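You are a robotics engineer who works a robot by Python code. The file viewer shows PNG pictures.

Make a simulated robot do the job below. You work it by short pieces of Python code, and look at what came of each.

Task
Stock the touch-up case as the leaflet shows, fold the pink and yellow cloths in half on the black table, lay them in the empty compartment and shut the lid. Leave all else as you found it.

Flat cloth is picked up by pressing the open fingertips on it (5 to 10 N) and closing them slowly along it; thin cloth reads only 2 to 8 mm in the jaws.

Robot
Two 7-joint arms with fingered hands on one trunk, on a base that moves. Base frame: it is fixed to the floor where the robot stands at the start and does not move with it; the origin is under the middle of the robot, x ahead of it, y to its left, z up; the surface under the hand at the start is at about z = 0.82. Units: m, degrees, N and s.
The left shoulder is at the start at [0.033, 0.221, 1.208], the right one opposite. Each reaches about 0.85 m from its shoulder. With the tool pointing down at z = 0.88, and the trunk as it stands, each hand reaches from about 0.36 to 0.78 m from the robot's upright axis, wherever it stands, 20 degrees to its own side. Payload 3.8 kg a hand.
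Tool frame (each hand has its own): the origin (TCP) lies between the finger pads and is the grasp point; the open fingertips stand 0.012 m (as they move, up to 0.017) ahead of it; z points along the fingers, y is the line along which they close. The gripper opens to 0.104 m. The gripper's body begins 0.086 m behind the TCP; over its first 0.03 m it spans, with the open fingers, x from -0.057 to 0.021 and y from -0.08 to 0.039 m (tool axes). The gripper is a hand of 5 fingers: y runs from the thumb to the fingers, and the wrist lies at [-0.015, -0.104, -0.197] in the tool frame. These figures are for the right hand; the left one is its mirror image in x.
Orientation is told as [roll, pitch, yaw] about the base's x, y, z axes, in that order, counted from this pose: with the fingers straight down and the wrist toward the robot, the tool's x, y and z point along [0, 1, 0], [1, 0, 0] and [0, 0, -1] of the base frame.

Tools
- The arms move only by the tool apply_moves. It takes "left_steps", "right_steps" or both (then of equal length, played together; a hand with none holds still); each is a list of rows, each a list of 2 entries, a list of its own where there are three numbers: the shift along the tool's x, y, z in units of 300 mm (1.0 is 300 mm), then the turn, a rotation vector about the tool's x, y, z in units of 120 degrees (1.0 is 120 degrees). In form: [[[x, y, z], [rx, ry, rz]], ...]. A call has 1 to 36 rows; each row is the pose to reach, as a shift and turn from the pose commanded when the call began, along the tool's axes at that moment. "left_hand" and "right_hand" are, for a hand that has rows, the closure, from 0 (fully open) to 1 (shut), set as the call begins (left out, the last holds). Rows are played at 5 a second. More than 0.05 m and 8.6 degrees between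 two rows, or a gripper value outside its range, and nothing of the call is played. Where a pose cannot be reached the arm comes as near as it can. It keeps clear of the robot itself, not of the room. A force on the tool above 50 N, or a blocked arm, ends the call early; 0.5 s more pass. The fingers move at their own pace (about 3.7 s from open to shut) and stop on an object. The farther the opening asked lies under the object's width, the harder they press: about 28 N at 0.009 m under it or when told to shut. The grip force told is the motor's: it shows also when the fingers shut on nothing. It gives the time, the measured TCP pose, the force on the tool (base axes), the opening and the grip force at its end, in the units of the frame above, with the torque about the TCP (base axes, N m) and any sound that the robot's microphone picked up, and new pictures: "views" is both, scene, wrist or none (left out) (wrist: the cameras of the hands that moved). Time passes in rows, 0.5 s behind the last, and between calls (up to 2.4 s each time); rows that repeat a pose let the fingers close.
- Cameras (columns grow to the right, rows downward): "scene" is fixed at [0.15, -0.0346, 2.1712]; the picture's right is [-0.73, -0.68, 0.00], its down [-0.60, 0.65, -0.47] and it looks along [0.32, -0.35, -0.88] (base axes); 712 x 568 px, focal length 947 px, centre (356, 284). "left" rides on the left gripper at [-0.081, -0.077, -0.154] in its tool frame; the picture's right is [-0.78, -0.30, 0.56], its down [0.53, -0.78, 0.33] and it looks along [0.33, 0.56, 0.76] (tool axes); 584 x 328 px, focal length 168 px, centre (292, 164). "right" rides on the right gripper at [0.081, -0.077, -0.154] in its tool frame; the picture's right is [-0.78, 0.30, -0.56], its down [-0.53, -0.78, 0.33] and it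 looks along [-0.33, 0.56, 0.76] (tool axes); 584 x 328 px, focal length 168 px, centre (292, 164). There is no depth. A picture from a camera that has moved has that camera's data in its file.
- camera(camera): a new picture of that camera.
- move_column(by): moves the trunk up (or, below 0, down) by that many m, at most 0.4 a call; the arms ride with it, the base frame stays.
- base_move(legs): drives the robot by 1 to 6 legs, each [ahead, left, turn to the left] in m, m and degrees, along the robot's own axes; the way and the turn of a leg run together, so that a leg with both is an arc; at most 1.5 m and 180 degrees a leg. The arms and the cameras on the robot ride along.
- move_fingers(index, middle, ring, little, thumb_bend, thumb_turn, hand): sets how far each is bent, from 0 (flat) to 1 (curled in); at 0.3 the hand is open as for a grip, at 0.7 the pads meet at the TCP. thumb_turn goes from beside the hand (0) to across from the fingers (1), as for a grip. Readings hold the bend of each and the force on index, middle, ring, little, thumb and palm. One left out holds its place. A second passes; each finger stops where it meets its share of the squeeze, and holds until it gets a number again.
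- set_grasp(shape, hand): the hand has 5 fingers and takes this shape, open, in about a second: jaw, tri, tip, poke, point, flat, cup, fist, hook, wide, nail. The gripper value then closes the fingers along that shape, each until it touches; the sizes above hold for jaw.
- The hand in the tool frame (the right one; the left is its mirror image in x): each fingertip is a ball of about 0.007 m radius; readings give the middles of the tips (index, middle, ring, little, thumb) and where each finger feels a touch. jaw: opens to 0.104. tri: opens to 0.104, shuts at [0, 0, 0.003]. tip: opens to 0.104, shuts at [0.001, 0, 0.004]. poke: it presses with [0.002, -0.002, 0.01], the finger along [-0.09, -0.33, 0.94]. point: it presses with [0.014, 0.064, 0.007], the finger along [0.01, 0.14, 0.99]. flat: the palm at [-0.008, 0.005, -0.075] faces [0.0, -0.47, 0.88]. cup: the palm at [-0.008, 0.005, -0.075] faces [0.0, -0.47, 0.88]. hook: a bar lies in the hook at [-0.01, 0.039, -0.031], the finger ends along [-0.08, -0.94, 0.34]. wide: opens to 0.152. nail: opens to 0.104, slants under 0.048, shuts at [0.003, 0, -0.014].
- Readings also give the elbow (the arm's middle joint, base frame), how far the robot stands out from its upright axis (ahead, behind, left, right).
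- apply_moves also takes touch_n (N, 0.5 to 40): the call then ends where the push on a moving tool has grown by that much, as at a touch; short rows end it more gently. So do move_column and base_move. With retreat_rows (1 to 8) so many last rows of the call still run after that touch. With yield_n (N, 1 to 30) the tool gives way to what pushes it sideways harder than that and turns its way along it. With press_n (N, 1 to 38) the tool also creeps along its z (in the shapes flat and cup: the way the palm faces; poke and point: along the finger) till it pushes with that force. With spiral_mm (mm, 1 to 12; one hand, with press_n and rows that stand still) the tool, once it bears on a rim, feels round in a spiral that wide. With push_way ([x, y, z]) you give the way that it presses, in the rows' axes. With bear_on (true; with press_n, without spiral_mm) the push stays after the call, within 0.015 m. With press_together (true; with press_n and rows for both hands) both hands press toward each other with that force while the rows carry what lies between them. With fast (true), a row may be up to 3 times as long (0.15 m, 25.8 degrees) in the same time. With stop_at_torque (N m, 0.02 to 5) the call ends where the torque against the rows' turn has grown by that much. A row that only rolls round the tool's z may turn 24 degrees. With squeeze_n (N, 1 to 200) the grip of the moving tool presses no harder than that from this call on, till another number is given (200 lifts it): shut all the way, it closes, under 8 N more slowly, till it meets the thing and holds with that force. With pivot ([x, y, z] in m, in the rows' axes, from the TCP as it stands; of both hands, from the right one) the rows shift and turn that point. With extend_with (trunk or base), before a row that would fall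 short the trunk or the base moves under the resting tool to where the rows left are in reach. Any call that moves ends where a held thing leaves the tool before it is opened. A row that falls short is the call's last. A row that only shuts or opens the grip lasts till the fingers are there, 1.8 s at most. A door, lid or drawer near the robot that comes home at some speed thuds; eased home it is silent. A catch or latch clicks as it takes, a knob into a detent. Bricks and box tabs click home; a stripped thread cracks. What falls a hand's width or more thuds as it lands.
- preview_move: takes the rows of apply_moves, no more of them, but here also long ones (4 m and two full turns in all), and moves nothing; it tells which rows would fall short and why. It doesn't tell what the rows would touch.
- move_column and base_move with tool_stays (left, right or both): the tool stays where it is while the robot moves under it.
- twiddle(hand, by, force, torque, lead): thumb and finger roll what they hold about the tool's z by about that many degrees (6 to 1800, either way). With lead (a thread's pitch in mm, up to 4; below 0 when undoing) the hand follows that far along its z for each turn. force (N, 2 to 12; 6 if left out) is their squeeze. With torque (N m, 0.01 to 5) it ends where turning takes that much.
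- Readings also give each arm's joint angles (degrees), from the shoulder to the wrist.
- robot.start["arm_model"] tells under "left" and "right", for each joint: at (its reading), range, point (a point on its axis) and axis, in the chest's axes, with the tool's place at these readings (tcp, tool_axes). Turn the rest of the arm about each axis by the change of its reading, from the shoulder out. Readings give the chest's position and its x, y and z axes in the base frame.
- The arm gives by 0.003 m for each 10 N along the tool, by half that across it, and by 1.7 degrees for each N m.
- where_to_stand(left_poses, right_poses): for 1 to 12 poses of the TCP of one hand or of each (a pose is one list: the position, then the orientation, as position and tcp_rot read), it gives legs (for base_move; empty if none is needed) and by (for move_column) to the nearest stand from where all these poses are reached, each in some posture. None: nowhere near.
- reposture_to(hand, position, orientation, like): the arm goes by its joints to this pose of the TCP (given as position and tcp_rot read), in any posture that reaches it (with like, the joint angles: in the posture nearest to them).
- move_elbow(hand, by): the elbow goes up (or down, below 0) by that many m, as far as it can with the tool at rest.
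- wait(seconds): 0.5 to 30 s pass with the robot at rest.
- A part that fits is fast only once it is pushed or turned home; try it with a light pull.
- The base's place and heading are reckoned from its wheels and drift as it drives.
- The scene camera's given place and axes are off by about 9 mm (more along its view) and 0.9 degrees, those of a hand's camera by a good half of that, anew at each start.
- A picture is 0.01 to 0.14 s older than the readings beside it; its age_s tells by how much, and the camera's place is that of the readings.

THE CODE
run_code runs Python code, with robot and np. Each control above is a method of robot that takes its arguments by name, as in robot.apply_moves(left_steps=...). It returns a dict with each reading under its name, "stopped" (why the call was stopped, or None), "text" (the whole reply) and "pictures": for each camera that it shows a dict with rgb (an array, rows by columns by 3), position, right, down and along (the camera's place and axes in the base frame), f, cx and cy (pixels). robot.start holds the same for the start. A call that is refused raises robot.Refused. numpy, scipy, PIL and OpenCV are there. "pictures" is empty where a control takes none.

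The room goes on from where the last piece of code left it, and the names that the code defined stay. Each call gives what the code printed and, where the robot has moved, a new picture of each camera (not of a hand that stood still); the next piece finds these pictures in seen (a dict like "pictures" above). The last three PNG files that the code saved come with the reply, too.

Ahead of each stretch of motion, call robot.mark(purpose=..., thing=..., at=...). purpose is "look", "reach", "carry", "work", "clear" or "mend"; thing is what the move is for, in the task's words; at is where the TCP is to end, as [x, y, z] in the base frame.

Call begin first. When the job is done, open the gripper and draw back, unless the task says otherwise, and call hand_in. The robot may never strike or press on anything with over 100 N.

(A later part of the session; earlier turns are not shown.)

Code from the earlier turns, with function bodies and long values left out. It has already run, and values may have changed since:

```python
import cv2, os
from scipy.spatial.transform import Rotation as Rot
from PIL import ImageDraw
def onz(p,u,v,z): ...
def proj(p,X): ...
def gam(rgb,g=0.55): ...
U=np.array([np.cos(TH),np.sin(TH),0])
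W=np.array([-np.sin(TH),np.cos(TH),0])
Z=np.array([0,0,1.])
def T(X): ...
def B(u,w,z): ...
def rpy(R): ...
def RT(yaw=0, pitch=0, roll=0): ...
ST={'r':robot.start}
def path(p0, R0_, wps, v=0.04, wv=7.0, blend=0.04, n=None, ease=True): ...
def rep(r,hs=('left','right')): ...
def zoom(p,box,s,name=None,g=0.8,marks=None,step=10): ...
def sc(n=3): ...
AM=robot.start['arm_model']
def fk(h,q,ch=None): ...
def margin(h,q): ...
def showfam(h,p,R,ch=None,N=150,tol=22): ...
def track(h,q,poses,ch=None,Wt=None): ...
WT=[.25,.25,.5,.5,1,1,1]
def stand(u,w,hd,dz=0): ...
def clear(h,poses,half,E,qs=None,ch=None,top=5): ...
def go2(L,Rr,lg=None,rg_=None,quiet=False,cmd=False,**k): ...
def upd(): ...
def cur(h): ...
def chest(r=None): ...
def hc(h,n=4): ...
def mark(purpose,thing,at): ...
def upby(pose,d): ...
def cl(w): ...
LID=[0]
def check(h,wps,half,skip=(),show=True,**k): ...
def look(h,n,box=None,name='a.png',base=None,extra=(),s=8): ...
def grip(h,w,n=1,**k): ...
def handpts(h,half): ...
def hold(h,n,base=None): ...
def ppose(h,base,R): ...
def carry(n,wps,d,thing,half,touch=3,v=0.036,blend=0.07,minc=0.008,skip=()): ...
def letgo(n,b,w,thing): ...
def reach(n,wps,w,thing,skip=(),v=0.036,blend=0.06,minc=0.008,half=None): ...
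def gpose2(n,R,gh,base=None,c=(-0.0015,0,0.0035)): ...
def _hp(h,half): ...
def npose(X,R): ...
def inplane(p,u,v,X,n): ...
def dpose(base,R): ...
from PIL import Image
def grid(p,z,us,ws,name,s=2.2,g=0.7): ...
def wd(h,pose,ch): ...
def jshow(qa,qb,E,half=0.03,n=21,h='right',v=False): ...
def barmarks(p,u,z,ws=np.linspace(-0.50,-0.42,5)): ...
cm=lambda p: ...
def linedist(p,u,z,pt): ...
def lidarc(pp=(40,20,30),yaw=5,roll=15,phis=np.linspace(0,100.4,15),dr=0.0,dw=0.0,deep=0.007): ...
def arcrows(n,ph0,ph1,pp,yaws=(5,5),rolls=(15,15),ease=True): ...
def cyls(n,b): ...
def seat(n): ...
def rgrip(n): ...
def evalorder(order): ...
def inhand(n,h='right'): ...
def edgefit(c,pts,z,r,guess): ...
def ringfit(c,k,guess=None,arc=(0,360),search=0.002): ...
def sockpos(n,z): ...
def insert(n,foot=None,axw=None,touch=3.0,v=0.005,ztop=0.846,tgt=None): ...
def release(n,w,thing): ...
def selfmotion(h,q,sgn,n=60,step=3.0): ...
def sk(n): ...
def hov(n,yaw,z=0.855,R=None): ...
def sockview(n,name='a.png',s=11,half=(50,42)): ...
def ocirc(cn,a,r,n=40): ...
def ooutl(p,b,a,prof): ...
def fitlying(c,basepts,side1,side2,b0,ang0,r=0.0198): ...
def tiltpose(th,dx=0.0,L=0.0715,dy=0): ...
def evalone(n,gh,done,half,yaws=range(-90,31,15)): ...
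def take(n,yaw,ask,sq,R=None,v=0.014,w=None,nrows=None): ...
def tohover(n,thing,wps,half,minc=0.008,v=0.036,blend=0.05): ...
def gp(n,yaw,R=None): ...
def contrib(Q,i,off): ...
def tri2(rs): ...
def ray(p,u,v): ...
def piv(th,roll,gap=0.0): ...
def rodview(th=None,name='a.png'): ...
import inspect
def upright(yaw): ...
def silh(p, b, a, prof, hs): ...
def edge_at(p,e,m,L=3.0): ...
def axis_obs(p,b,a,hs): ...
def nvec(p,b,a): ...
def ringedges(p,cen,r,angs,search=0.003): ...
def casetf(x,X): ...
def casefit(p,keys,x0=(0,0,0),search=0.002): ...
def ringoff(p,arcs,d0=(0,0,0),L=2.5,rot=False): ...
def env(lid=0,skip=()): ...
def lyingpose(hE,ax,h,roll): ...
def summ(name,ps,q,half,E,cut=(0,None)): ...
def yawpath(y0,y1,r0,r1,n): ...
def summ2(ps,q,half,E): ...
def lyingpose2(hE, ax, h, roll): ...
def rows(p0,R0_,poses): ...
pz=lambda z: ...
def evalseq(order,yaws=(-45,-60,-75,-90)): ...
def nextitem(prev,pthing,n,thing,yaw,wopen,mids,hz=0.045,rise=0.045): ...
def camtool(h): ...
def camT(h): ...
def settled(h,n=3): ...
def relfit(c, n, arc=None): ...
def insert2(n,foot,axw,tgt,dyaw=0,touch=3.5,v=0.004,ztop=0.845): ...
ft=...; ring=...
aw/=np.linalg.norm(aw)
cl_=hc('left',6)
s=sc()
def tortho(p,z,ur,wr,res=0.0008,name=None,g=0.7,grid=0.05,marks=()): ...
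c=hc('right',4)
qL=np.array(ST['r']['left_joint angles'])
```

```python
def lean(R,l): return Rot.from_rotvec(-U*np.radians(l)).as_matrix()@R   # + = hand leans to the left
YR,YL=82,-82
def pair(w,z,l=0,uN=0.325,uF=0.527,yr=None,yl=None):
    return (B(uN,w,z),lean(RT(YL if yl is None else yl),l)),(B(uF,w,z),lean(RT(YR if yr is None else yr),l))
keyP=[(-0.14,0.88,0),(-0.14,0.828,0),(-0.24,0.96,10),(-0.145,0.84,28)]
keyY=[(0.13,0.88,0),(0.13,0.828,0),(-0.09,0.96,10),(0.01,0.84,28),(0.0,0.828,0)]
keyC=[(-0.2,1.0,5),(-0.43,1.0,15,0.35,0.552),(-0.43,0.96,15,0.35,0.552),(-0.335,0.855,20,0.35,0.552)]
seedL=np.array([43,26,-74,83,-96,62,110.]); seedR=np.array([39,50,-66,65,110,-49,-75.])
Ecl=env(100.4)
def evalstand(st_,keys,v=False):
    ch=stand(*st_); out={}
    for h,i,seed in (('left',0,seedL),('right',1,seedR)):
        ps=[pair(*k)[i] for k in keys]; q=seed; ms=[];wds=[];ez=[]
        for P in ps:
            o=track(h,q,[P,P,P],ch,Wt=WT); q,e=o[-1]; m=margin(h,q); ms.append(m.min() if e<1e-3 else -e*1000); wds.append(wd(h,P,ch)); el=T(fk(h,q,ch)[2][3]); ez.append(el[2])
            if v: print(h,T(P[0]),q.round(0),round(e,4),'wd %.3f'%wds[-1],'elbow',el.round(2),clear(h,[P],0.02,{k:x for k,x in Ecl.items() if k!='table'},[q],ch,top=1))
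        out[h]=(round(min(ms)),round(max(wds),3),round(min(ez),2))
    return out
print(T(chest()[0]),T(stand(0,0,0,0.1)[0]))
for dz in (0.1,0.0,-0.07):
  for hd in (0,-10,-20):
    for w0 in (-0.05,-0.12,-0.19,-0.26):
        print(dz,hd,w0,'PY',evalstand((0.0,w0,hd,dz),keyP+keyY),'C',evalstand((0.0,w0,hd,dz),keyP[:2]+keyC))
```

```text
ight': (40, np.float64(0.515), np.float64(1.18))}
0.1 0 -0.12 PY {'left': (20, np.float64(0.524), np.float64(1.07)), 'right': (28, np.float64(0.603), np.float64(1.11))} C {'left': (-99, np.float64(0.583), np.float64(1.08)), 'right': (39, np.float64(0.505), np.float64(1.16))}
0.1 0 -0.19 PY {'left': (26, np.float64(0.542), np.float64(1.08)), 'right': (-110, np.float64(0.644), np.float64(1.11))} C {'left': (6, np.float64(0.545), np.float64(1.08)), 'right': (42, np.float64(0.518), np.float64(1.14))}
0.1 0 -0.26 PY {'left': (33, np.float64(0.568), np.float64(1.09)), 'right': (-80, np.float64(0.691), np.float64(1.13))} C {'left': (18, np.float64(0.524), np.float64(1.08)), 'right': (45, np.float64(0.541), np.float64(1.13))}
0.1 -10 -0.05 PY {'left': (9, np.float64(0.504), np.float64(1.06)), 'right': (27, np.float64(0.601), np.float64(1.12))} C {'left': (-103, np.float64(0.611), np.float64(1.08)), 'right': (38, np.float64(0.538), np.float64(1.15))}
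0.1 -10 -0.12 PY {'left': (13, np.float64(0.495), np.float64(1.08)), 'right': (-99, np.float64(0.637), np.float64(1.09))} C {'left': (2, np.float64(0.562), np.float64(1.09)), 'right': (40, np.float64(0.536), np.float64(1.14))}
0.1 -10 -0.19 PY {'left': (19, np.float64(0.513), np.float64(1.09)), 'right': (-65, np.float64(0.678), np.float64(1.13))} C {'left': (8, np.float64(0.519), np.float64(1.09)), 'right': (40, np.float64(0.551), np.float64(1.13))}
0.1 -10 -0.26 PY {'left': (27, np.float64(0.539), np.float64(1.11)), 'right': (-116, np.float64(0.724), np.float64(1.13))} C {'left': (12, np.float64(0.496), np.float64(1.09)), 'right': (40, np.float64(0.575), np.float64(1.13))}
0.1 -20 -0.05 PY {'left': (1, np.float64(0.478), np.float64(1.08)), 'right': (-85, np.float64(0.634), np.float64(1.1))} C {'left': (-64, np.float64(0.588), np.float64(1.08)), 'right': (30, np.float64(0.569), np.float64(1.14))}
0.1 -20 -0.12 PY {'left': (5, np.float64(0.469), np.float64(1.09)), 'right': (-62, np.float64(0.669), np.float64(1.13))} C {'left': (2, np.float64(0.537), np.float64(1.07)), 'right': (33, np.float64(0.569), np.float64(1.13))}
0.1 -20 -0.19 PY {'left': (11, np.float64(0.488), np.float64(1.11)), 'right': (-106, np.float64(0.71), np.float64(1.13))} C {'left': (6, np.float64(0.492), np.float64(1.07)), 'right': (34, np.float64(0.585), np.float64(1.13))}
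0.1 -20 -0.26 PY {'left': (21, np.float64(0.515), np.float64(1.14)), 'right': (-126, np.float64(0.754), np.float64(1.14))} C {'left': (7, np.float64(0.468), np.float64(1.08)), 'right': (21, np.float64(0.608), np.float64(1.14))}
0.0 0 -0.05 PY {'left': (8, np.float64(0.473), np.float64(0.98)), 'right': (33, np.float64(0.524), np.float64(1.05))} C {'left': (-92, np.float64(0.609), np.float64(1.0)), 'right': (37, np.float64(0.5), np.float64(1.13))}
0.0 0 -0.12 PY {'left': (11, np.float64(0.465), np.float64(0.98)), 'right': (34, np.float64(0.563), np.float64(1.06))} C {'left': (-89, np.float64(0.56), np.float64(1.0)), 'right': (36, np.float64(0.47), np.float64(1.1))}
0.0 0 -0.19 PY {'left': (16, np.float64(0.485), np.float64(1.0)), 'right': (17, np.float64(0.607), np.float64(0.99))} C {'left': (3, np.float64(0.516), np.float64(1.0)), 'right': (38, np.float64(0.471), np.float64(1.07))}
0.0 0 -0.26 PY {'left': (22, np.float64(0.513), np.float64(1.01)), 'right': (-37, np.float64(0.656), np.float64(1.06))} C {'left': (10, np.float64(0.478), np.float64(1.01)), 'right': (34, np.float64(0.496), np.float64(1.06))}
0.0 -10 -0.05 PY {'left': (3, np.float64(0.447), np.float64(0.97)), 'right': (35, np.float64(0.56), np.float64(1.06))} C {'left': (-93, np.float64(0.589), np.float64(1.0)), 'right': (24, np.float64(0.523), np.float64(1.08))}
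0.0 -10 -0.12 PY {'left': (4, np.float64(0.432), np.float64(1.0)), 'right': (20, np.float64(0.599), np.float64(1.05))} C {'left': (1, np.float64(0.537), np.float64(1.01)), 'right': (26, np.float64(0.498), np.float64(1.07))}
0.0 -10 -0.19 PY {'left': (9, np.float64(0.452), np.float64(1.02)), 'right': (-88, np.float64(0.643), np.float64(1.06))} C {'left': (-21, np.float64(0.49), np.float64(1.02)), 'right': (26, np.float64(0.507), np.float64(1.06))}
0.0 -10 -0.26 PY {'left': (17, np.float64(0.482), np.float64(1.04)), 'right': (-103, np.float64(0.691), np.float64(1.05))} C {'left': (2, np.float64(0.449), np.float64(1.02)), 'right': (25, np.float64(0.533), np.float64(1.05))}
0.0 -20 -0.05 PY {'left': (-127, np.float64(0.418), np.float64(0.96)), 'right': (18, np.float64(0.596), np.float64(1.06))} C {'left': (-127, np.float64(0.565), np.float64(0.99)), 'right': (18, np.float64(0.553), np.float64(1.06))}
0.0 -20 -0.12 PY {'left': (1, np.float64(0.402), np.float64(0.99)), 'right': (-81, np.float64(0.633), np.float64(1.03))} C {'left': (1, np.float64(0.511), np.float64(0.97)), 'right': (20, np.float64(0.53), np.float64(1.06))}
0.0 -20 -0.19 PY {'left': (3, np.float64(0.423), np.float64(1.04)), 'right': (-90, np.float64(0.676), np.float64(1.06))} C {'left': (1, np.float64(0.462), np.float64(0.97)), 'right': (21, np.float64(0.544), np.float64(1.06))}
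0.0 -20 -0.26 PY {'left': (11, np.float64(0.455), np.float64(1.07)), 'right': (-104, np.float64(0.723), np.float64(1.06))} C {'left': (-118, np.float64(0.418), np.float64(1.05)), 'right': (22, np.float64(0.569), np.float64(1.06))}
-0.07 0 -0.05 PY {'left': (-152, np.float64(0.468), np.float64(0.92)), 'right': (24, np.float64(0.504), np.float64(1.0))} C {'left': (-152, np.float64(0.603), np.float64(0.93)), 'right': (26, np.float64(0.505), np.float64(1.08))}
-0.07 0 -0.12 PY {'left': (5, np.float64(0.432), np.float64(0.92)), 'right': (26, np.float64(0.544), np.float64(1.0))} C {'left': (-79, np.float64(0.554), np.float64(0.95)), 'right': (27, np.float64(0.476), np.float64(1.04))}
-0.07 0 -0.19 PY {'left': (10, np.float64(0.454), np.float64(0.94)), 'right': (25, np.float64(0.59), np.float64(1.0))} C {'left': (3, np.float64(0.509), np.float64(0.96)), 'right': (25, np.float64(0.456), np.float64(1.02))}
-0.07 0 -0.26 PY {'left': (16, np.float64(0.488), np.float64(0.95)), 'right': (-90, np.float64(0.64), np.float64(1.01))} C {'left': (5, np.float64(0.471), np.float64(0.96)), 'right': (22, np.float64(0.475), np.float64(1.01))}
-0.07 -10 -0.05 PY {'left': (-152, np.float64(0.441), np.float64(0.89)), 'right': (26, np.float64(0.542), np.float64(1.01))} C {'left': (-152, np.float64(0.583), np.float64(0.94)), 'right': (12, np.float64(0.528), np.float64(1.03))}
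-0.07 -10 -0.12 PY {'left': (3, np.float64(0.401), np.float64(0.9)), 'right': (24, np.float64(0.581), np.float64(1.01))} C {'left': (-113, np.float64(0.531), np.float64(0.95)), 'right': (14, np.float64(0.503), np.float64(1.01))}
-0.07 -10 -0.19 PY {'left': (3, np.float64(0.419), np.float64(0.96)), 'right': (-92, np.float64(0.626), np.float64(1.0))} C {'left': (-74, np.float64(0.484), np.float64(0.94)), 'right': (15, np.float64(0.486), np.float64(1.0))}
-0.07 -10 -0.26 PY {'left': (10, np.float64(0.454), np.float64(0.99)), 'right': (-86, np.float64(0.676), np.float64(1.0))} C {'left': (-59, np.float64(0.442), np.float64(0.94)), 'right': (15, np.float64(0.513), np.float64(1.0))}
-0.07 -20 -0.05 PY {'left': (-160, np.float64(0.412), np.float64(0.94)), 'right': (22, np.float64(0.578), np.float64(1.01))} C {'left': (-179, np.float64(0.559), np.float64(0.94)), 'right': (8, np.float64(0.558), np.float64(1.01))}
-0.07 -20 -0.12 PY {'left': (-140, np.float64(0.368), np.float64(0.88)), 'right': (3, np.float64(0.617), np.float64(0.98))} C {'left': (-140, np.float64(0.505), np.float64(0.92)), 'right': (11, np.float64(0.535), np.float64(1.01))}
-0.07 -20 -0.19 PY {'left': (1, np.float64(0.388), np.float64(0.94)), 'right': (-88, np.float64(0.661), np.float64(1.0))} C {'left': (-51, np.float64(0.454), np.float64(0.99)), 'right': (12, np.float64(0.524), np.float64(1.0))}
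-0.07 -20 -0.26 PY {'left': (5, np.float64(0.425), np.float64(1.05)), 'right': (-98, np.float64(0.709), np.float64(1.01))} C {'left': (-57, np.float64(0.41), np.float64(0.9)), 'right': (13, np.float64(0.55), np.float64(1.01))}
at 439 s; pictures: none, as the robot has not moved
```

```python
keyP=[(-0.14,0.88,0),(-0.14,0.828,0),(-0.14,0.96,5),(-0.20,0.96,10),(-0.095,0.84,28)]
keyY=[(0.13,0.88,0),(0.13,0.828,0),(-0.03,0.96,10),(0.075,0.84,28),(0.065,0.828,0)]
print(evalstand((0,0.008,0,0.1),keyP+keyY,v=True))
print(evalstand((0,-0.25,0,0.1),[(-0.10,0.828,0)]+keyC,v=True))
hvL=pair(-0.14,0.93)[0]
for name,seed in (('flip',seedL),('unflip',np.array([45,25,-74,83,84,-62,-72.]))):
    qb=track('left',seed,[hvL]*3,Wt=WT)[-1][0]; print(name,qb.round(0),jshow(qL,qb,env(100.4),0.052,h='left',n=11,v=True))
```

```text
left [ 0.325 -0.14   0.88 ] [  45.   -7.  -83.   79. -124.   57.  153.] 0.0 wd 0.517 elbow [0.14 0.24 1.09] [('cL', (0.106, 0, 3))]
left [ 0.325 -0.14   0.828] [  43.   -8.  -86.   70. -123.   51.  147.] 0.0 wd 0.542 elbow [0.13 0.23 1.09] [('cL', (0.091, 0, 3))]
left [ 0.325 -0.14   0.96 ] [  48.   -4.  -77.   90. -121.   63.  157.] 0.0 wd 0.481 elbow [0.15 0.26 1.1 ] [('cL', (0.15, 0, 0))]
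left [ 0.325 -0.2    0.96 ] [  47.  -12.  -80.   82. -121.   56.  156.] 0.0002 wd 0.508 elbow [0.15 0.22 1.1 ] [('cF', (0.116, 0, 0))]
left [ 0.325 -0.095  0.84 ] [ 36.   7. -77.  74. -80.  41. 104.] 0.0 wd 0.531 elbow [0.09 0.29 1.06] [('cL', (0.154, 0, 0))]
left [0.325 0.13  0.88 ] [  45.   33.  -70.   99. -102.   62.  127.] 0.0 wd 0.448 elbow [0.05 0.42 1.12] [('leaflet', (0.299, 0, 38))]
left [0.325 0.13  0.828] [  43.   30.  -73.   91. -102.   56.  121.] 0.0001 wd 0.476 elbow [0.05 0.4  1.1 ] [('leaflet', (0.297, 0, 38))]
left [ 0.325 -0.03   0.96 ] [  48.   16.  -73.  102. -108.   59.  146.] 0.0 wd 0.436 elbow [0.11 0.35 1.1 ] [('cF', (0.243, 0, 0))]
left [0.325 0.075 0.84 ] [ 37.  27. -68.  79. -67.  54.  91.] 0.0001 wd 0.516 elbow [0.04 0.38 1.08] [('leaflet', (0.297, 0, 38))]
left [0.325 0.065 0.828] [  44.   23.  -77.   91. -109.   55.  130.] 0.0 wd 0.479 elbow [0.08 0.37 1.09] [('cL', (0.296, 0, 3))]
right [ 0.527 -0.14   0.88 ] [ 37.  74. -60.  91. 112. -42. -66.] 0.0 wd 0.477 elbow [ 0.28 -0.41  1.23] [('lidL', (0.077, 0, 44))]
right [ 0.527 -0.14   0.828] [ 36.  68. -63.  83. 114. -39. -73.] 0.0002 wd 0.504 elbow [ 0.29 -0.39  1.2 ] [('lidL', (0.069, 0, 44))]
right [ 0.527 -0.14   0.96 ] [ 41.  80. -55. 102. 103. -51. -51.] 0.0 wd 0.439 elbow [ 0.28 -0.42  1.26] [('lidL', (0.098, 0, 44))]
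right [ 0.527 -0.2    0.96 ] [ 40.  86. -55. 101. 106. -53. -56.] 0.0 wd 0.443 elbow [ 0.26 -0.43  1.28] [('lidL', (0.09, 0, 44))]
right [ 0.527 -0.095  0.84 ] [ 45.  54. -63.  88.  64. -64. -29.] 0.0001 wd 0.488 elbow [ 0.32 -0.33  1.17] [('leaflet', (0.096, 0, 38))]
right [0.527 0.13  0.88 ] [ 49.  35. -61.  79.  72. -49. -29.] 0.0001 wd 0.517 elbow [ 0.35 -0.24  1.14] [('leaflet', (0.098, 0, 21))]
right [0.527 0.13  0.828] [ 48.  31. -64.  70.  75. -43. -36.] 0.0003 wd 0.542 elbow [ 0.34 -0.23  1.12] [('leaflet', (0.095, 0, 38))]
right [ 0.527 -0.03   0.96 ] [ 47.  60. -53. 101.  79. -63. -29.] 0.0 wd 0.442 elbow [ 0.32 -0.36  1.2 ] [('leaflet', (0.114, 0, 18))]
right [0.527 0.075 0.84 ] [ 54.  26. -67.  69.  55. -70. -22.] 0.0001 wd 0.545 elbow [ 0.35 -0.2   1.14] [('leaflet', (0.096, 0, 38))]
right [0.527 0.065 0.828] [ 44.  41. -62.  78.  80. -42. -40.] 0.0 wd 0.520 elbow [ 0.33 -0.28  1.13] [('leaflet', (0.095, 0, 38))]
{'left': (11, np.float64(0.542), np.float64(1.06)), 'right': (42, np.float64(0.545), np.float64(1.12))}
left [ 0.325 -0.1    0.828] [ 43.  33. -71.  91. -99.  58. 117.] 0.0 wd 0.478 elbow [0.04 0.16 1.11] [('cL', (0.131, 0, 3))]
left [ 0.325 -0.2    1.   ] [  51.   26.  -65.  110. -102.   69.  144.] 0.0 wd 0.404 elbow [0.09 0.14 1.13] [('cL', (0.15, 0, 0))]
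left [ 0.35 -0.43  1.  ] [  53.   -7.  -77.   85. -110.   54.  153.] 0.0 wd 0.497 elbow [ 0.17 -0.01  1.12] [('blue', (0.126, 0, 0))]
left [ 0.35 -0.43  0.96] [  51.   -6.  -80.   81. -109.   50.  148.] 0.0 wd 0.510 elbow [ 0.16 -0.01  1.11] [('blue', (0.087, 0, 0))]
left [ 0.35  -0.335  0.855] [ 44.   7. -80.  76. -88.  42. 117.] 0.0 wd 0.526 elbow [0.11 0.05 1.08] [('cL', (0.002, 0, 25))]
right [ 0.527 -0.1    0.828] [ 52.  27. -70.  66.  77. -41. -34.] 0.0 wd 0.553 elbow [ 0.35 -0.46  1.13] [('lidL', (0.086, 0, 44))]
right [ 0.527 -0.2    1.   ] [ 57.  51. -58.  98.  78. -64. -21.] 0.0 wd 0.452 elbow [ 0.35 -0.57  1.19] [('lidL', (0.095, 0, 42))]
right [ 0.552 -0.43   1.   ] [ 49.  78. -53.  99.  95. -66. -45.] 0.0 wd 0.449 elbow [ 0.29 -0.67  1.26] [('lidF', (0.069, 0, 42))]
right [ 0.552 -0.43   0.96 ] [ 47.  77. -57.  96.  93. -61. -47.] 0.0 wd 0.458 elbow [ 0.29 -0.67  1.25] [('lidF', (0.065, 0, 44))]
right [ 0.552 -0.335  0.855] [ 48.  54. -64.  84.  74. -58. -36.] 0.0 wd 0.501 elbow [ 0.33 -0.59  1.18] [('cL', (-0.001, 0, 1))]
{'left': (16, np.float64(0.526), np.float64(1.08)), 'right': (45, np.float64(0.553), np.float64(1.13))}
0.0 [0.32 0.46 1.2 ] wr [0.22 0.43 1.4 ] el [-0.08  0.51  1.28] ('table', (0.375, 0, 0))
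0.1 [0.36 0.41 1.17] wr [0.26 0.42 1.36] el [-0.05  0.5   1.26] ('table', (0.328, 0, 12))
0.2 [0.41 0.35 1.14] wr [0.29 0.39 1.32] el [-0.01  0.49  1.24] ('table', (0.278, 0, 12))
0.3 [0.44 0.3  1.11] wr [0.32 0.35 1.29] el [0.02 0.48 1.22] ('table', (0.233, 0, 12))
0.4 [0.46 0.25 1.07] wr [0.34 0.31 1.25] el [0.05 0.45 1.2 ] ('table', (0.195, 0, 12))
0.5 [0.47 0.2  1.04] wr [0.36 0.26 1.22] el [0.08 0.43 1.18] ('table', (0.16, 0, 0))
0.6 [0.47 0.14 1.  ] wr [0.37 0.21 1.19] el [0.1  0.39 1.16] ('table', (0.128, 0, 0))
0.7 [0.45 0.08 0.97] wr [0.37 0.15 1.16] el [0.11 0.36 1.14] ('table', (0.106, 0, 0))
0.8 [0.42 0.01 0.94] wr [0.36 0.09 1.14] el [0.13 0.32 1.13] ('table', (0.095, 0, 0))
0.9 [ 0.37 -0.06  0.93] wr [0.35 0.03 1.13] el [0.14 0.28 1.12] ('table', (0.095, 0, 0))
1.0 [ 0.32 -0.14  0.93] wr [ 0.33 -0.03  1.13] el [0.14 0.24 1.12] ('table', (0.104, 0, 24))
flip [  48.   -7.  -81.   81. -119.   61.  154.] ((0.095, 'table', np.float64(0.8)), 'dev', np.float64(0.16), 'low', np.float64(0.929))
0.0 [0.32 0.46 1.2 ] wr [0.22 0.43 1.4 ] el [-0.08  0.51  1.28] ('table', (0.375, 0, 0))
0.1 [0.37 0.33 1.19] wr [0.26 0.42 1.36] el [-0.05  0.5   1.26] ('table', (0.344, 0, 12))
0.2 [0.4  0.22 1.22] wr [0.29 0.39 1.33] el [-0.01  0.49  1.24] ('leaflet', (0.336, 0, 12))
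0.3 [0.42 0.16 1.26] wr [0.32 0.35 1.29] el [0.02 0.48 1.22] ('leaflet', (0.338, 0, 18))
0.4 [0.47 0.13 1.3 ] wr [0.34 0.31 1.25] el [0.05 0.45 1.2 ] ('leaflet', (0.322, 0, 3))
0.5 [0.52 0.12 1.29] wr [0.36 0.26 1.22] el [0.08 0.43 1.18] ('leaflet', (0.284, 0, 0))
0.6 [0.56 0.1  1.23] wr [0.37 0.21 1.19] el [0.1  0.39 1.16] ('leaflet', (0.229, 0, 0))
0.7 [0.57 0.06 1.14] wr [0.37 0.15 1.16] el [0.12 0.36 1.14] ('leaflet', (0.183, 0, 0))
0.8 [0.54 0.   1.04] wr [0.36 0.09 1.15] el [0.13 0.32 1.13] ('leaflet', (0.171, 0, 0))
0.9 [ 0.45 -0.07  0.96] wr [0.35 0.03 1.13] el [0.14 0.28 1.12] ('table', (0.132, 0, 24))
1.0 [ 0.32 -0.14  0.93] wr [ 0.33 -0.03  1.13] el [0.14 0.24 1.12] ('table', (0.104, 0, 24))
unflip [ 49.  -7. -81.  81.  61. -61. -25.] ((0.104, 'table', np.float64(1.0)), 'dev', np.float64(0.3), 'low', np.float64(0.93))
at 439 s; pictures: none, as the robot has not moved
```

```python
YR,YL=88,-90
def mutual(L,Rr,half=0.03):
    A=handpts('left',half); Bp=handpts('right',half); best=(1,0)
    for i,((pl,Rl),(pr,Rr_)) in enumerate(zip(L,Rr)):
        a=pl+A[:,:3]@Rl.T; b=pr+Bp[:,:3]@Rr_.T
        d=(np.linalg.norm(a[:,None]-b[None],axis=-1)-A[:,3][:,None]-Bp[:,3][None]).min()
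        if d<best[0]: best=(round(float(d),3),i)
    return best
def check2(L,Rr,half=0.03,skip=('table',),show=True):
    E=env(LID[0],skip); out=[]
    for h,ps in (('left',L),('right',Rr)):
        o=track(h,ST['r'][h+'_joint angles'],ps,Wt=WT); Q=[a for a,e in o]; c_=clear(h,ps,half,E,Q,top=3); out.append(c_[0][1][0])
        if show: print(h,len(ps),c_,'q',Q[-1].round(0),'marg',min(margin(h,a).min() for a in Q).round(0),'err',round(max(e for a,e in o),4))
    pv=robot.preview_move(left_steps=rows(*cur('left'),L),right_steps=rows(*cur('right'),Rr))['text'].split('\n'); pv=[l for l in pv if 'fingertips at' not in l]
    st_=max(np.linalg.norm(np.diff(np.array([[np.zeros(3),np.zeros(3)]]+rows(*cur(h),ps))[:,1],axis=0),axis=1).max()*120 for h,ps in (('left',L),('right',Rr)))
    sp_=max(np.linalg.norm(np.diff(np.array([cur(h)[0]]+[p for p,R in ps]),axis=0),axis=1).max() for h,ps in (('left',L),('right',Rr)))
    if show: print(pv,'mutual',mutual(L,Rr,half),'step %.1f deg %.3f m'%(st_,sp_))
    return 'every row is in reach' in pv[0] and len(pv)==1,min(out)
hvL,hvR=pair(-0.139,0.885,0,0.322,0.532)
pL,RL=cur('left'); pR,RR=cur('right'); print(T(pL),rpy(RL))
wl=[(B(0.40,0.35,1.14),RT(85)),(B(0.42,0.20,1.05),RT(150)),(B(0.38,0.0,0.96),RT(215)),(hvL[0]+B(0.01,0.02,0.03),RT(258)),hvL]
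L=path(pL,RL,wl,v=0.04,wv=7,blend=0.06,n=36)
wr=[(pR+Z*0.05,RR),(B(0.50,-0.28,0.95),RT(-55)),(B(0.54,-0.15,0.94),RT(-10)),(hvR[0]+B(0.005,0,0.035),RT(60)),hvR]
Rr=path(pR,RR,wr,v=0.025,wv=6,blend=0.04,n=36)
print(check2(L,Rr,0.03,skip=('white',)))
```

```text
[0.3186 0.4602 1.2003] [ 0.2  0.1 -0.3]
left 36 [('table', (0.059, 35, 24)), ('cL', (0.103, 35, 0)), ('cF', (0.104, 35, 0))] q [  79.  -16. -119.   72.  -67.   30.  139.] marg 0.0 err 0.0003
right 36 [('green', (0.01, 0, 12)), ('div', (0.016, 0, 24)), ('purple_cap', (0.025, 0, 3))] q [ 23.  61. -37.  81. 101. -59. -70.] marg 26.0 err 0.0002
['every row is in reach'] mutual (0.067, 29) step 7.2 deg 0.029 m
(True, 0.01)
at 439 s; pictures: scene
```

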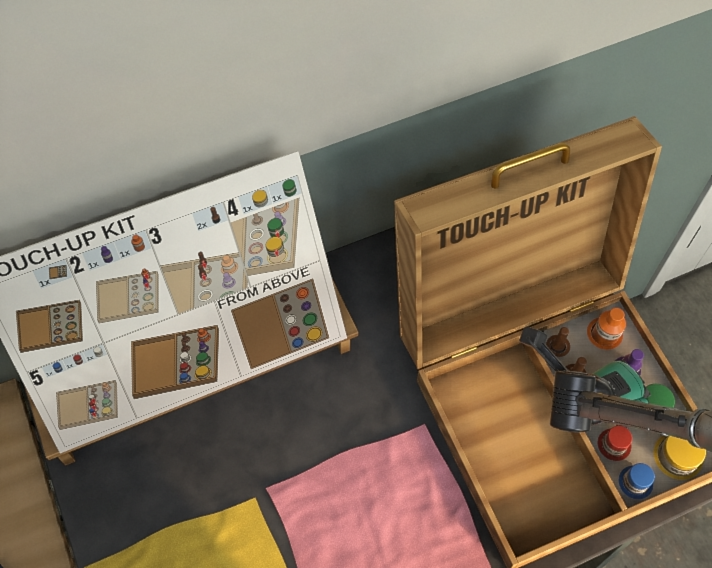

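```python
qb=track('left',np.array([48,-7,-81,81,-119,61,154.]),[hvL]*3,Wt=WT)[-1][0]; print(qb.round(0))
n=36; k=np.arange(n)+0.5; sp=np.minimum(1,np.minimum(k+0.3,n-k+0.1)/2.2); ts=np.cumsum(sp)/sp.sum()
P0,R0m=fk('left',qL)[:2]; L=[]
for t in ts:
    P,R=fk('left',qL+(qb-qL)*t)[:2]; dR=Rot.from_matrix(RL@R0m.T).as_rotvec()*(1-t)
    L.append((P+(pL-P0)*(1-t)+Z*0.05*np.sin(np.pi*t**3),Rot.from_rotvec(dR).as_matrix()@R))
L[-1]=hvL
print(check2(L,Rr,0.025,skip=('white',)))
o=track('left',qL,L,Wt=WT)
for (p,R),(q,e) in list(zip(L,o))[::4]: print(T(p),q.round(0))
```

```text
[  47.   -9.  -83.   72. -112.   58.  139.]
left 36 [('table', (0.059, 35, 24)), ('cL', (0.107, 35, 1)), ('cF', (0.108, 35, 1))] q [  47.   -9.  -84.   72. -112.   58.  139.] marg 14.0 err 0.0001
right 36 [('green', (0.014, 0, 12)), ('div', (0.016, 0, 24)), ('red', (0.024, 0, 18))] q [ 23.  61. -37.  81. 101. -59. -70.] marg 26.0 err 0.0002
['every row is in reach'] mutual (0.082, 30) step 13.0 deg 0.029 m
(True, 0.014)
[0.3238 0.4546 1.1961] [  67.   70.  -49.  116. -112.   82. -138.]
[0.3752 0.3949 1.1553] [  66.   61.  -53.  111. -112.   79. -106.]
[0.4215 0.3328 1.1163] [  64.   52.  -58.  105. -112.   76.  -73.]
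[0.4558 0.2719 1.0776] [  62.   43.  -62.  100. -111.   74.  -40.]
[0.4734 0.2098 1.0389] [  60.   34.  -66.   96. -110.   72.   -7.]
[0.4706 0.1433 1.0036] [  59.   24.  -69.   92. -110.   70.   27.]
[0.4468 0.07   0.9744] [  57.   15.  -72.   89. -110.   69.   61.]
[ 0.4049 -0.0101  0.9473] [  54.    6.  -76.   85. -111.   67.   95.]
[ 0.3511 -0.0953  0.9094] [  50.   -4.  -81.   78. -112.   62.  126.]
at 439 s; pictures: scene
```

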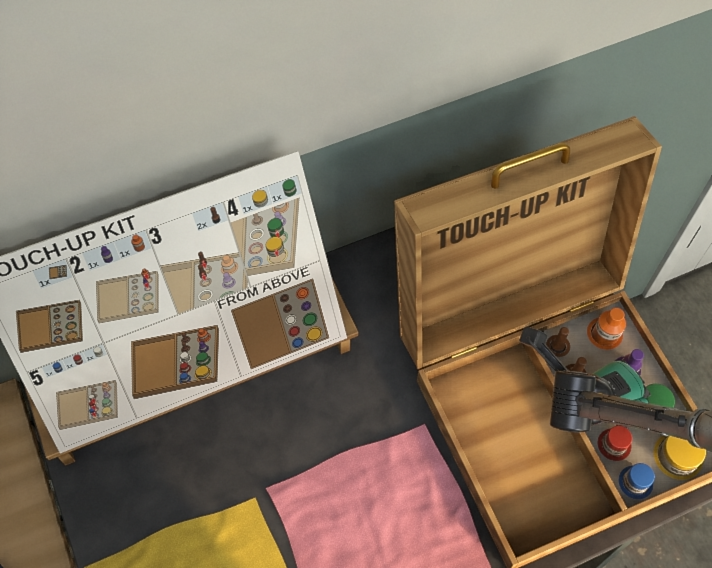

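```python
Rs=[RL]+[R for p,R in L]; print(max(np.degrees(Rot.from_matrix(a.T@b).magnitude()) for a,b in zip(Rs[:-1],Rs[1:])))
mark('reach','pink cloth',hvR[0]-Z*0.057)
try:
    r=go2(L,Rr,lg=cl(0.06))
except robot.Refused as e:
    print('refused',e); r=None
def views(z=0.817,ur=(0.25,0.65),wr=(-0.32,0.1),marks=(),res=0.0006):
    global cL,cR,s
    cL=hc('left',5); cR=hc('right',5); s=sc()
    ims=[]
    for p,nm in ((cL,'a.png'),(cR,'b.png'),(s,'c.png')): tortho(p,z,ur,wr,res,nm,marks=marks)
if r is not None: views(marks=[T(cur('left')[0]),T(cur('right')[0])])
```

```text
8.22484889797988
t 446.6 stopped: None
left T [ 0.322 -0.136  0.885] rpy [-0.2, -0.1, -113.0] F [0.1, 0.7, 0.0] w 0.0601 g 0.2 elbow [0.1454 0.2334 1.1239] q [49.9, -9.2, -86.7, 71.3, -108.5, 55.8, 140.0] ff [0.1, 0.0, 0.1, 0.1, 0.0, 0.0]
right T [ 0.5312 -0.1352  0.8839] rpy [0.3, -0.1, 64.9] F [-0.1, -0.4, 0.1] w 0.0446 g 0.0 elbow [ 0.2677 -0.3874  1.186 ] q [27.6, 63.6, -43.8, 81.3, 104.7, -56.0, -71.0] ff [0.0, 0.1, 0.0, 0.0, 0.1, 0.0]
    left joints allow a turn about the tool's z of: [20.0, -20.0]
    right joints allow a turn about the tool's z of: [30.0, -120.0]
    robot x, y, heading: [0.0002, 0.0111, -0.2]
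    chest position: [-0.0298, 0.0127, 1.3097]
at 447 s; pictures: scene, right, left, a.png, b.png, c.png
```

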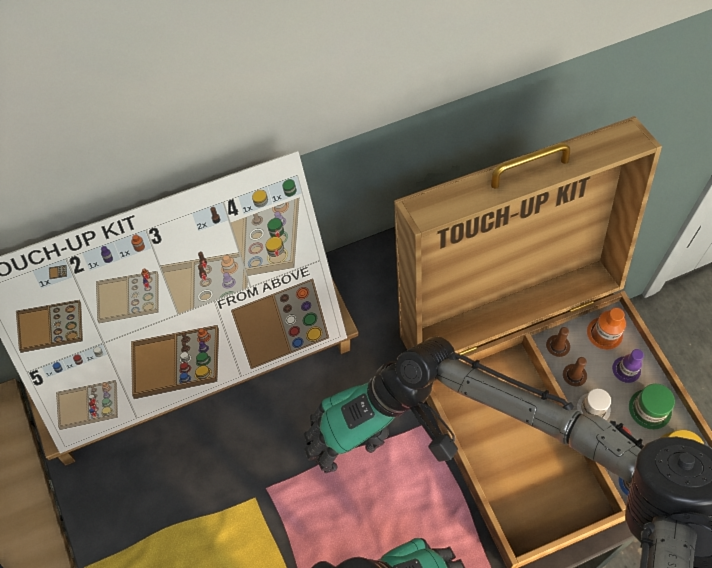

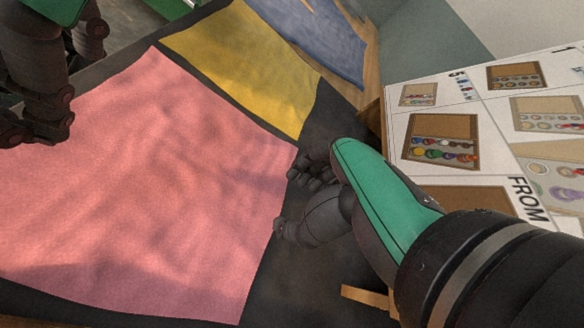

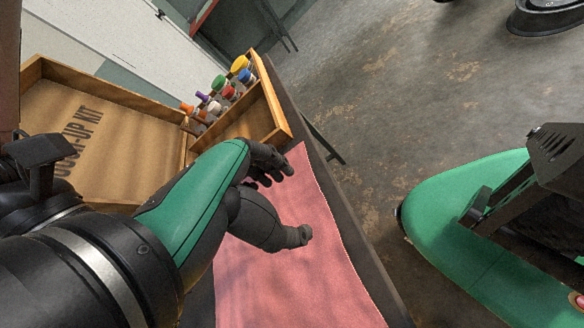

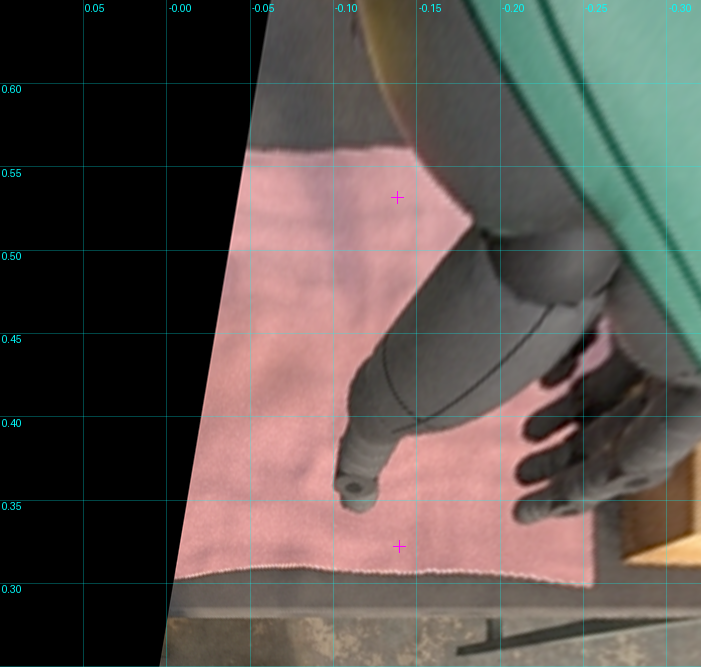

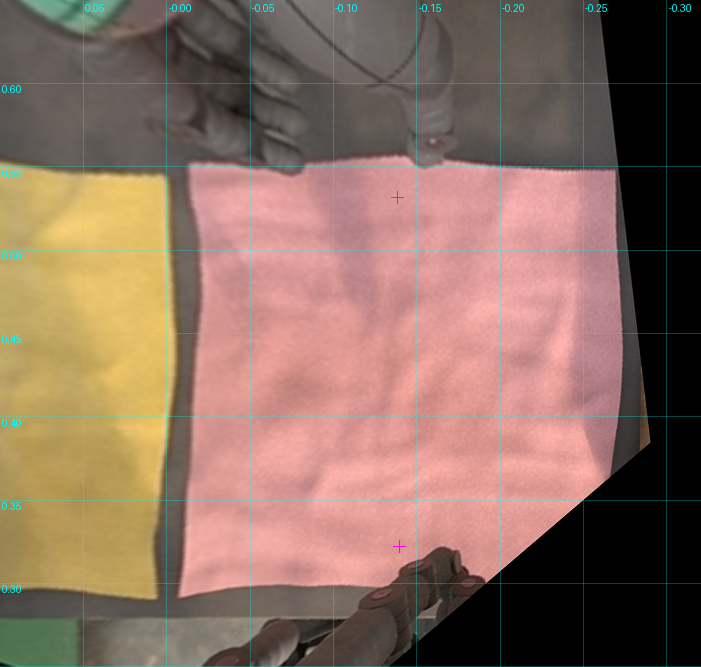

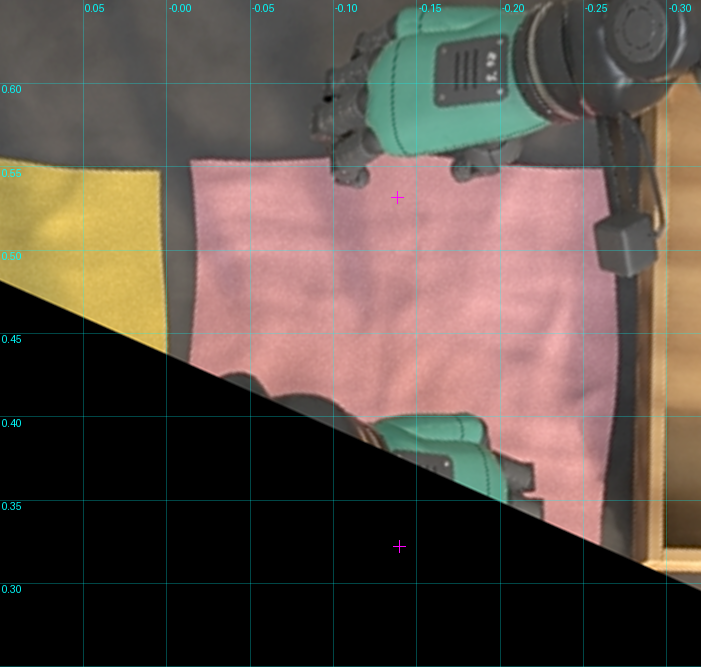

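```python
gL=(B(0.326,-0.131,0.835),RT(YL)); gR=(B(0.532,-0.141,0.833),RT(YR))
L=path(*cur('left'),[gL],n=6); Rr=path(*cur('right'),[gR],n=6)
r=go2(L,Rr,lg=cl(0.06),rg_=cl(0.06),squeeze_n=200)
Z0=[[[0,0,0],[0,0,0]]]
if not r['stopped']:
    mark('work','pink cloth',gR[0]-Z*0.006)
    r=robot.apply_moves(left_steps=Z0*5,right_steps=Z0*5,press_n=7); ST['r']=r; rep(r); print(r.get('left_touch'),r.get('right_touch'))
    cL=hc('left',4); cR=hc('right',4)
    zoom(cL,(220,120,400,290),6,'a.png',g=0.6); zoom(cR,(200,120,380,290),6,'b.png',g=0.6)
```

```text
t 448.2 stopped: None
left T [ 0.3255 -0.1272  0.8344] rpy [0.4, 0.2, -113.1] F [0.0, 0.5, -0.1] w 0.0601 g 0.1 elbow [0.1347 0.2224 1.111 ] q [46.1, -10.3, -88.0, 63.2, -107.8, 51.5, 132.3] ff [0.0, 0.0, 0.0, 0.0, 0.0, 0.0]
right T [ 0.5316 -0.1381  0.8326] rpy [-0.1, 0.1, 65.3] F [-0.3, -0.6, 0.3] w 0.0577 g 0.0 elbow [ 0.2683 -0.3684  1.1611] q [26.2, 57.6, -44.4, 73.0, 103.8, -54.5, -77.8] ff [0.0, 0.0, 0.0, 0.0, 0.0, 0.0]
    left joints allow a turn about the tool's z of: [10.0, -40.0]
    right joints allow a turn about the tool's z of: [30.0, -110.0]
    robot x, y, heading: [0.0002, 0.0111, -0.2]
    chest position: [-0.0298, 0.0127, 1.3096]
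t 449.7 stopped: None
left T [ 0.3257 -0.1279  0.8296] rpy [0.4, 0.0, -113.1] F [1.2, 1.0, 8.0] w 0.0595 g 0.1 elbow [0.1343 0.2189 1.11  ] q [45.7, -11.0, -88.0, 61.5, -107.4, 51.0, 131.1] ff [0.0, 0.0, 0.0, 0.0, 0.0, 0.1]
right T [ 0.532  -0.1377  0.8283] rpy [-0.3, 0.0, 65.2] F [-0.5, -0.9, 7.7] w 0.0611 g 0.0 elbow [ 0.2684 -0.3661  1.1581] q [26.1, 56.8, -44.2, 71.8, 103.7, -54.3, -78.7] ff [0.0, 0.1, 0.0, 0.1, 0.0, 0.1]
    left joints allow a turn about the tool's z of: [10.0, -40.0]
    right joints allow a turn about the tool's z of: [30.0, -110.0]
    robot x, y, heading: [0.0002, 0.0111, -0.2]
    chest position: [-0.031, 0.0135, 1.3093]
None None
at 450 s; pictures: scene, right, left, a.png, b.png
```

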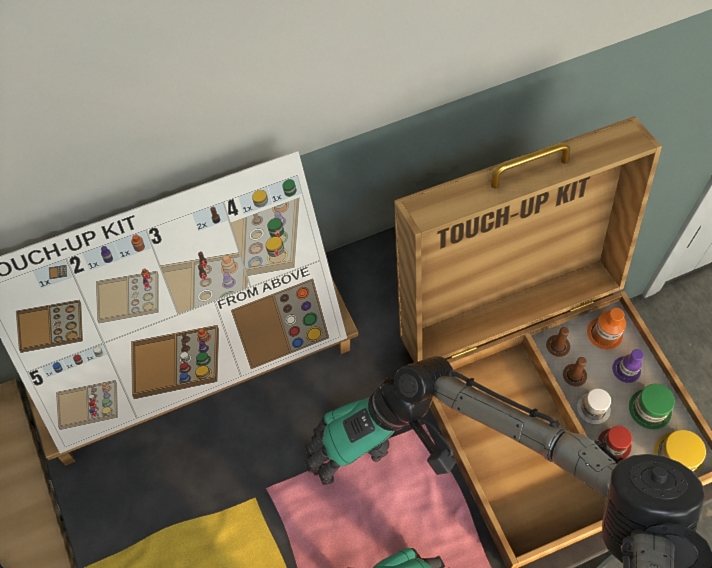

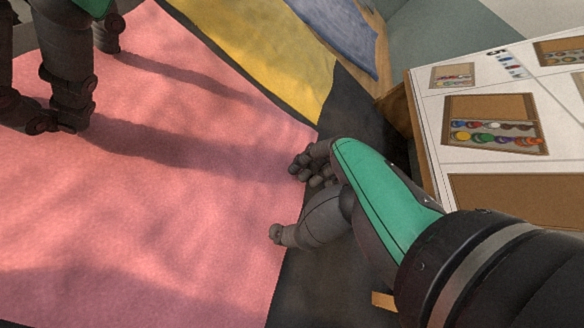

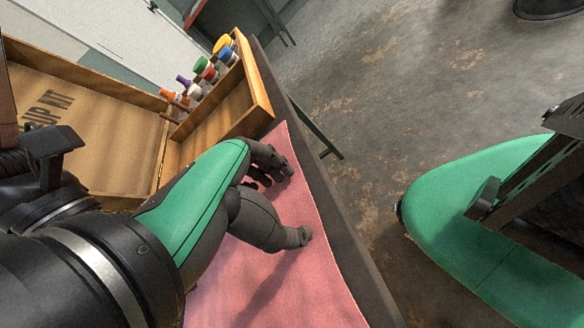

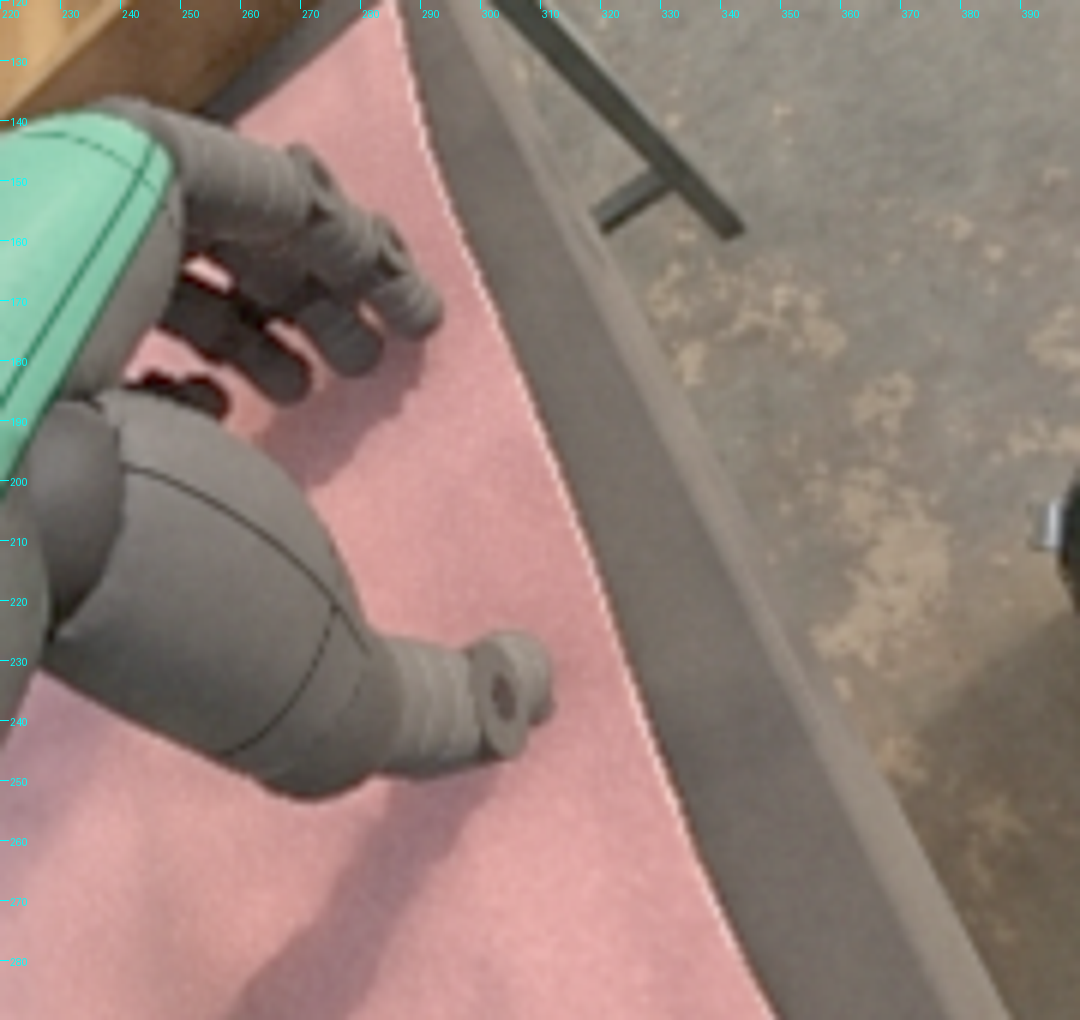

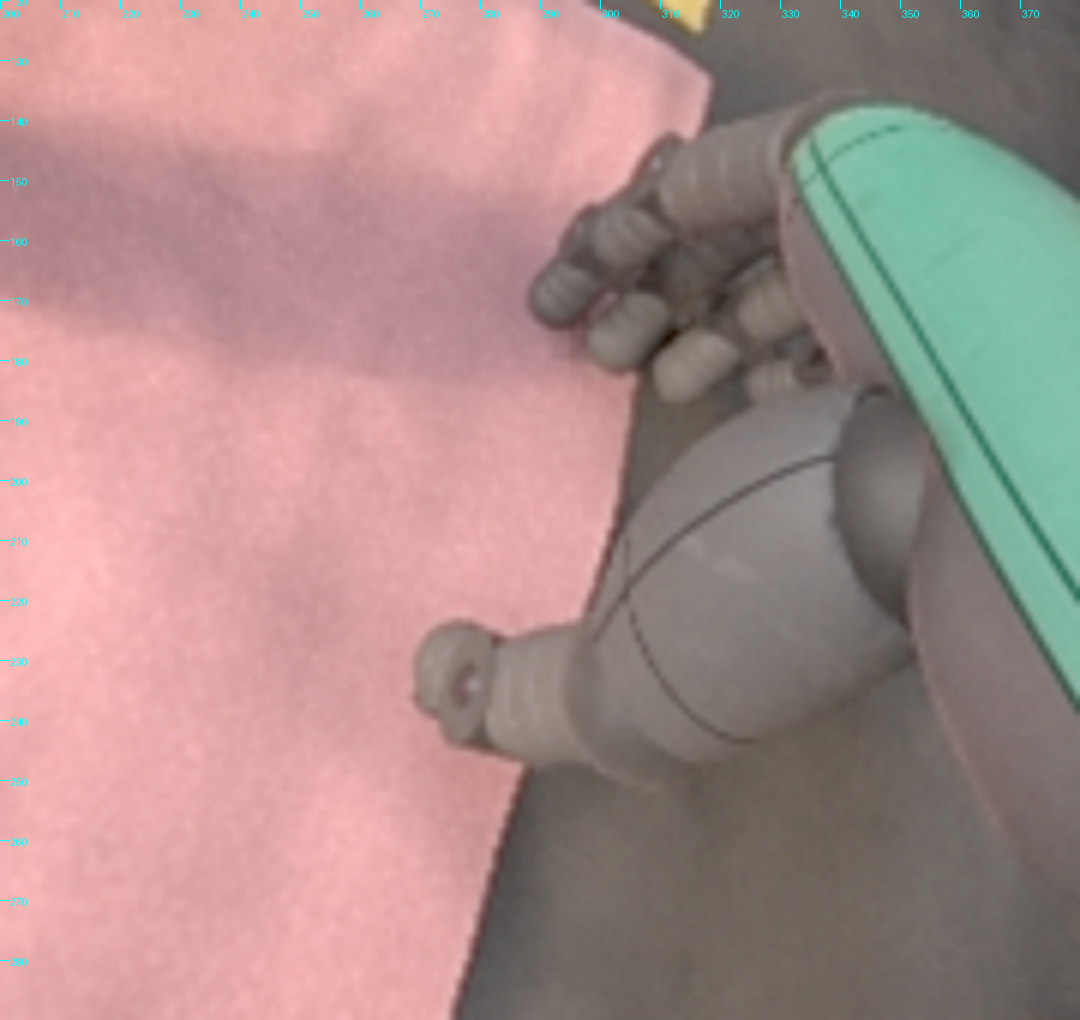

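```python
r=robot.apply_moves(left_steps=Z0*11,right_steps=Z0*11,left_hand=1.0,right_hand=1.0,press_n=7); ST['r']=r; rep(r); print(r.get('left_touch'),r.get('right_touch'),r['left_fingertips'],r['right_fingertips'])
cL=hc('left',4); cR=hc('right',4); s=sc()
zoom(cL,(220,120,400,290),6,'a.png',g=0.6); zoom(cR,(0,0,400,328),3,'b.png',g=0.7,step=20); tortho(s,0.817,(0.25,0.65),(-0.32,0.1),0.0006,'c.png');
```

```text
t 452.6 stopped: stopped in row 1 (right hand): the held thing left the tool; the commanded pose is now the measured one
left T [ 0.3254 -0.1287  0.8302] rpy [0.2, 0.1, -113.1] F [0.2, 1.6, 6.3] w 0.0096 g 27.8 elbow [0.1343 0.2189 1.11  ] q [45.7, -11.0, -88.0, 61.6, -107.3, 51.3, 131.2] ff [0.0, 0.0, 0.1, 0.0, 0.1, 0.0]
right T [ 0.5313 -0.137   0.8283] rpy [-0.2, -0.1, 65.3] F [-1.8, -0.2, 6.9] w 0.0071 g 0.0 elbow [ 0.268  -0.3652  1.157 ] q [26.1, 56.7, -44.1, 71.8, 103.8, -54.3, -78.7] ff [0.0, 0.0, 0.0, 0.0, 0.1, 0.0]
    left joints allow a turn about the tool's z of: [10.0, -40.0]
    right joints allow a turn about the tool's z of: [30.0, -110.0]
    robot x, y, heading: [0.0001, 0.011, -0.2]
    chest position: [-0.0311, 0.0126, 1.3093]
    stopped in row 1 (right hand): the held thing left the tool; the commanded pose is now the measured one
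None None [[-0.0052, 0.0062, 0.0031], [0.0106, 0.0056, 0.0028], [0.0268, 0.0041, 0.0003], [0.0432, 0.0409, -0.0112], [-0.0013, -0.0086, 0.0007]] [[0.0069, 0.0019, 0.0043], [-0.0106, 0.019, 0.0031], [-0.0281, 0.0093, -0.0002], [-0.0429, 0.0098, -0.0113], [0.0001, -0.0098, 0.0032]]
at 454 s; pictures: scene, right, left, a.png, b.png, c.png
```

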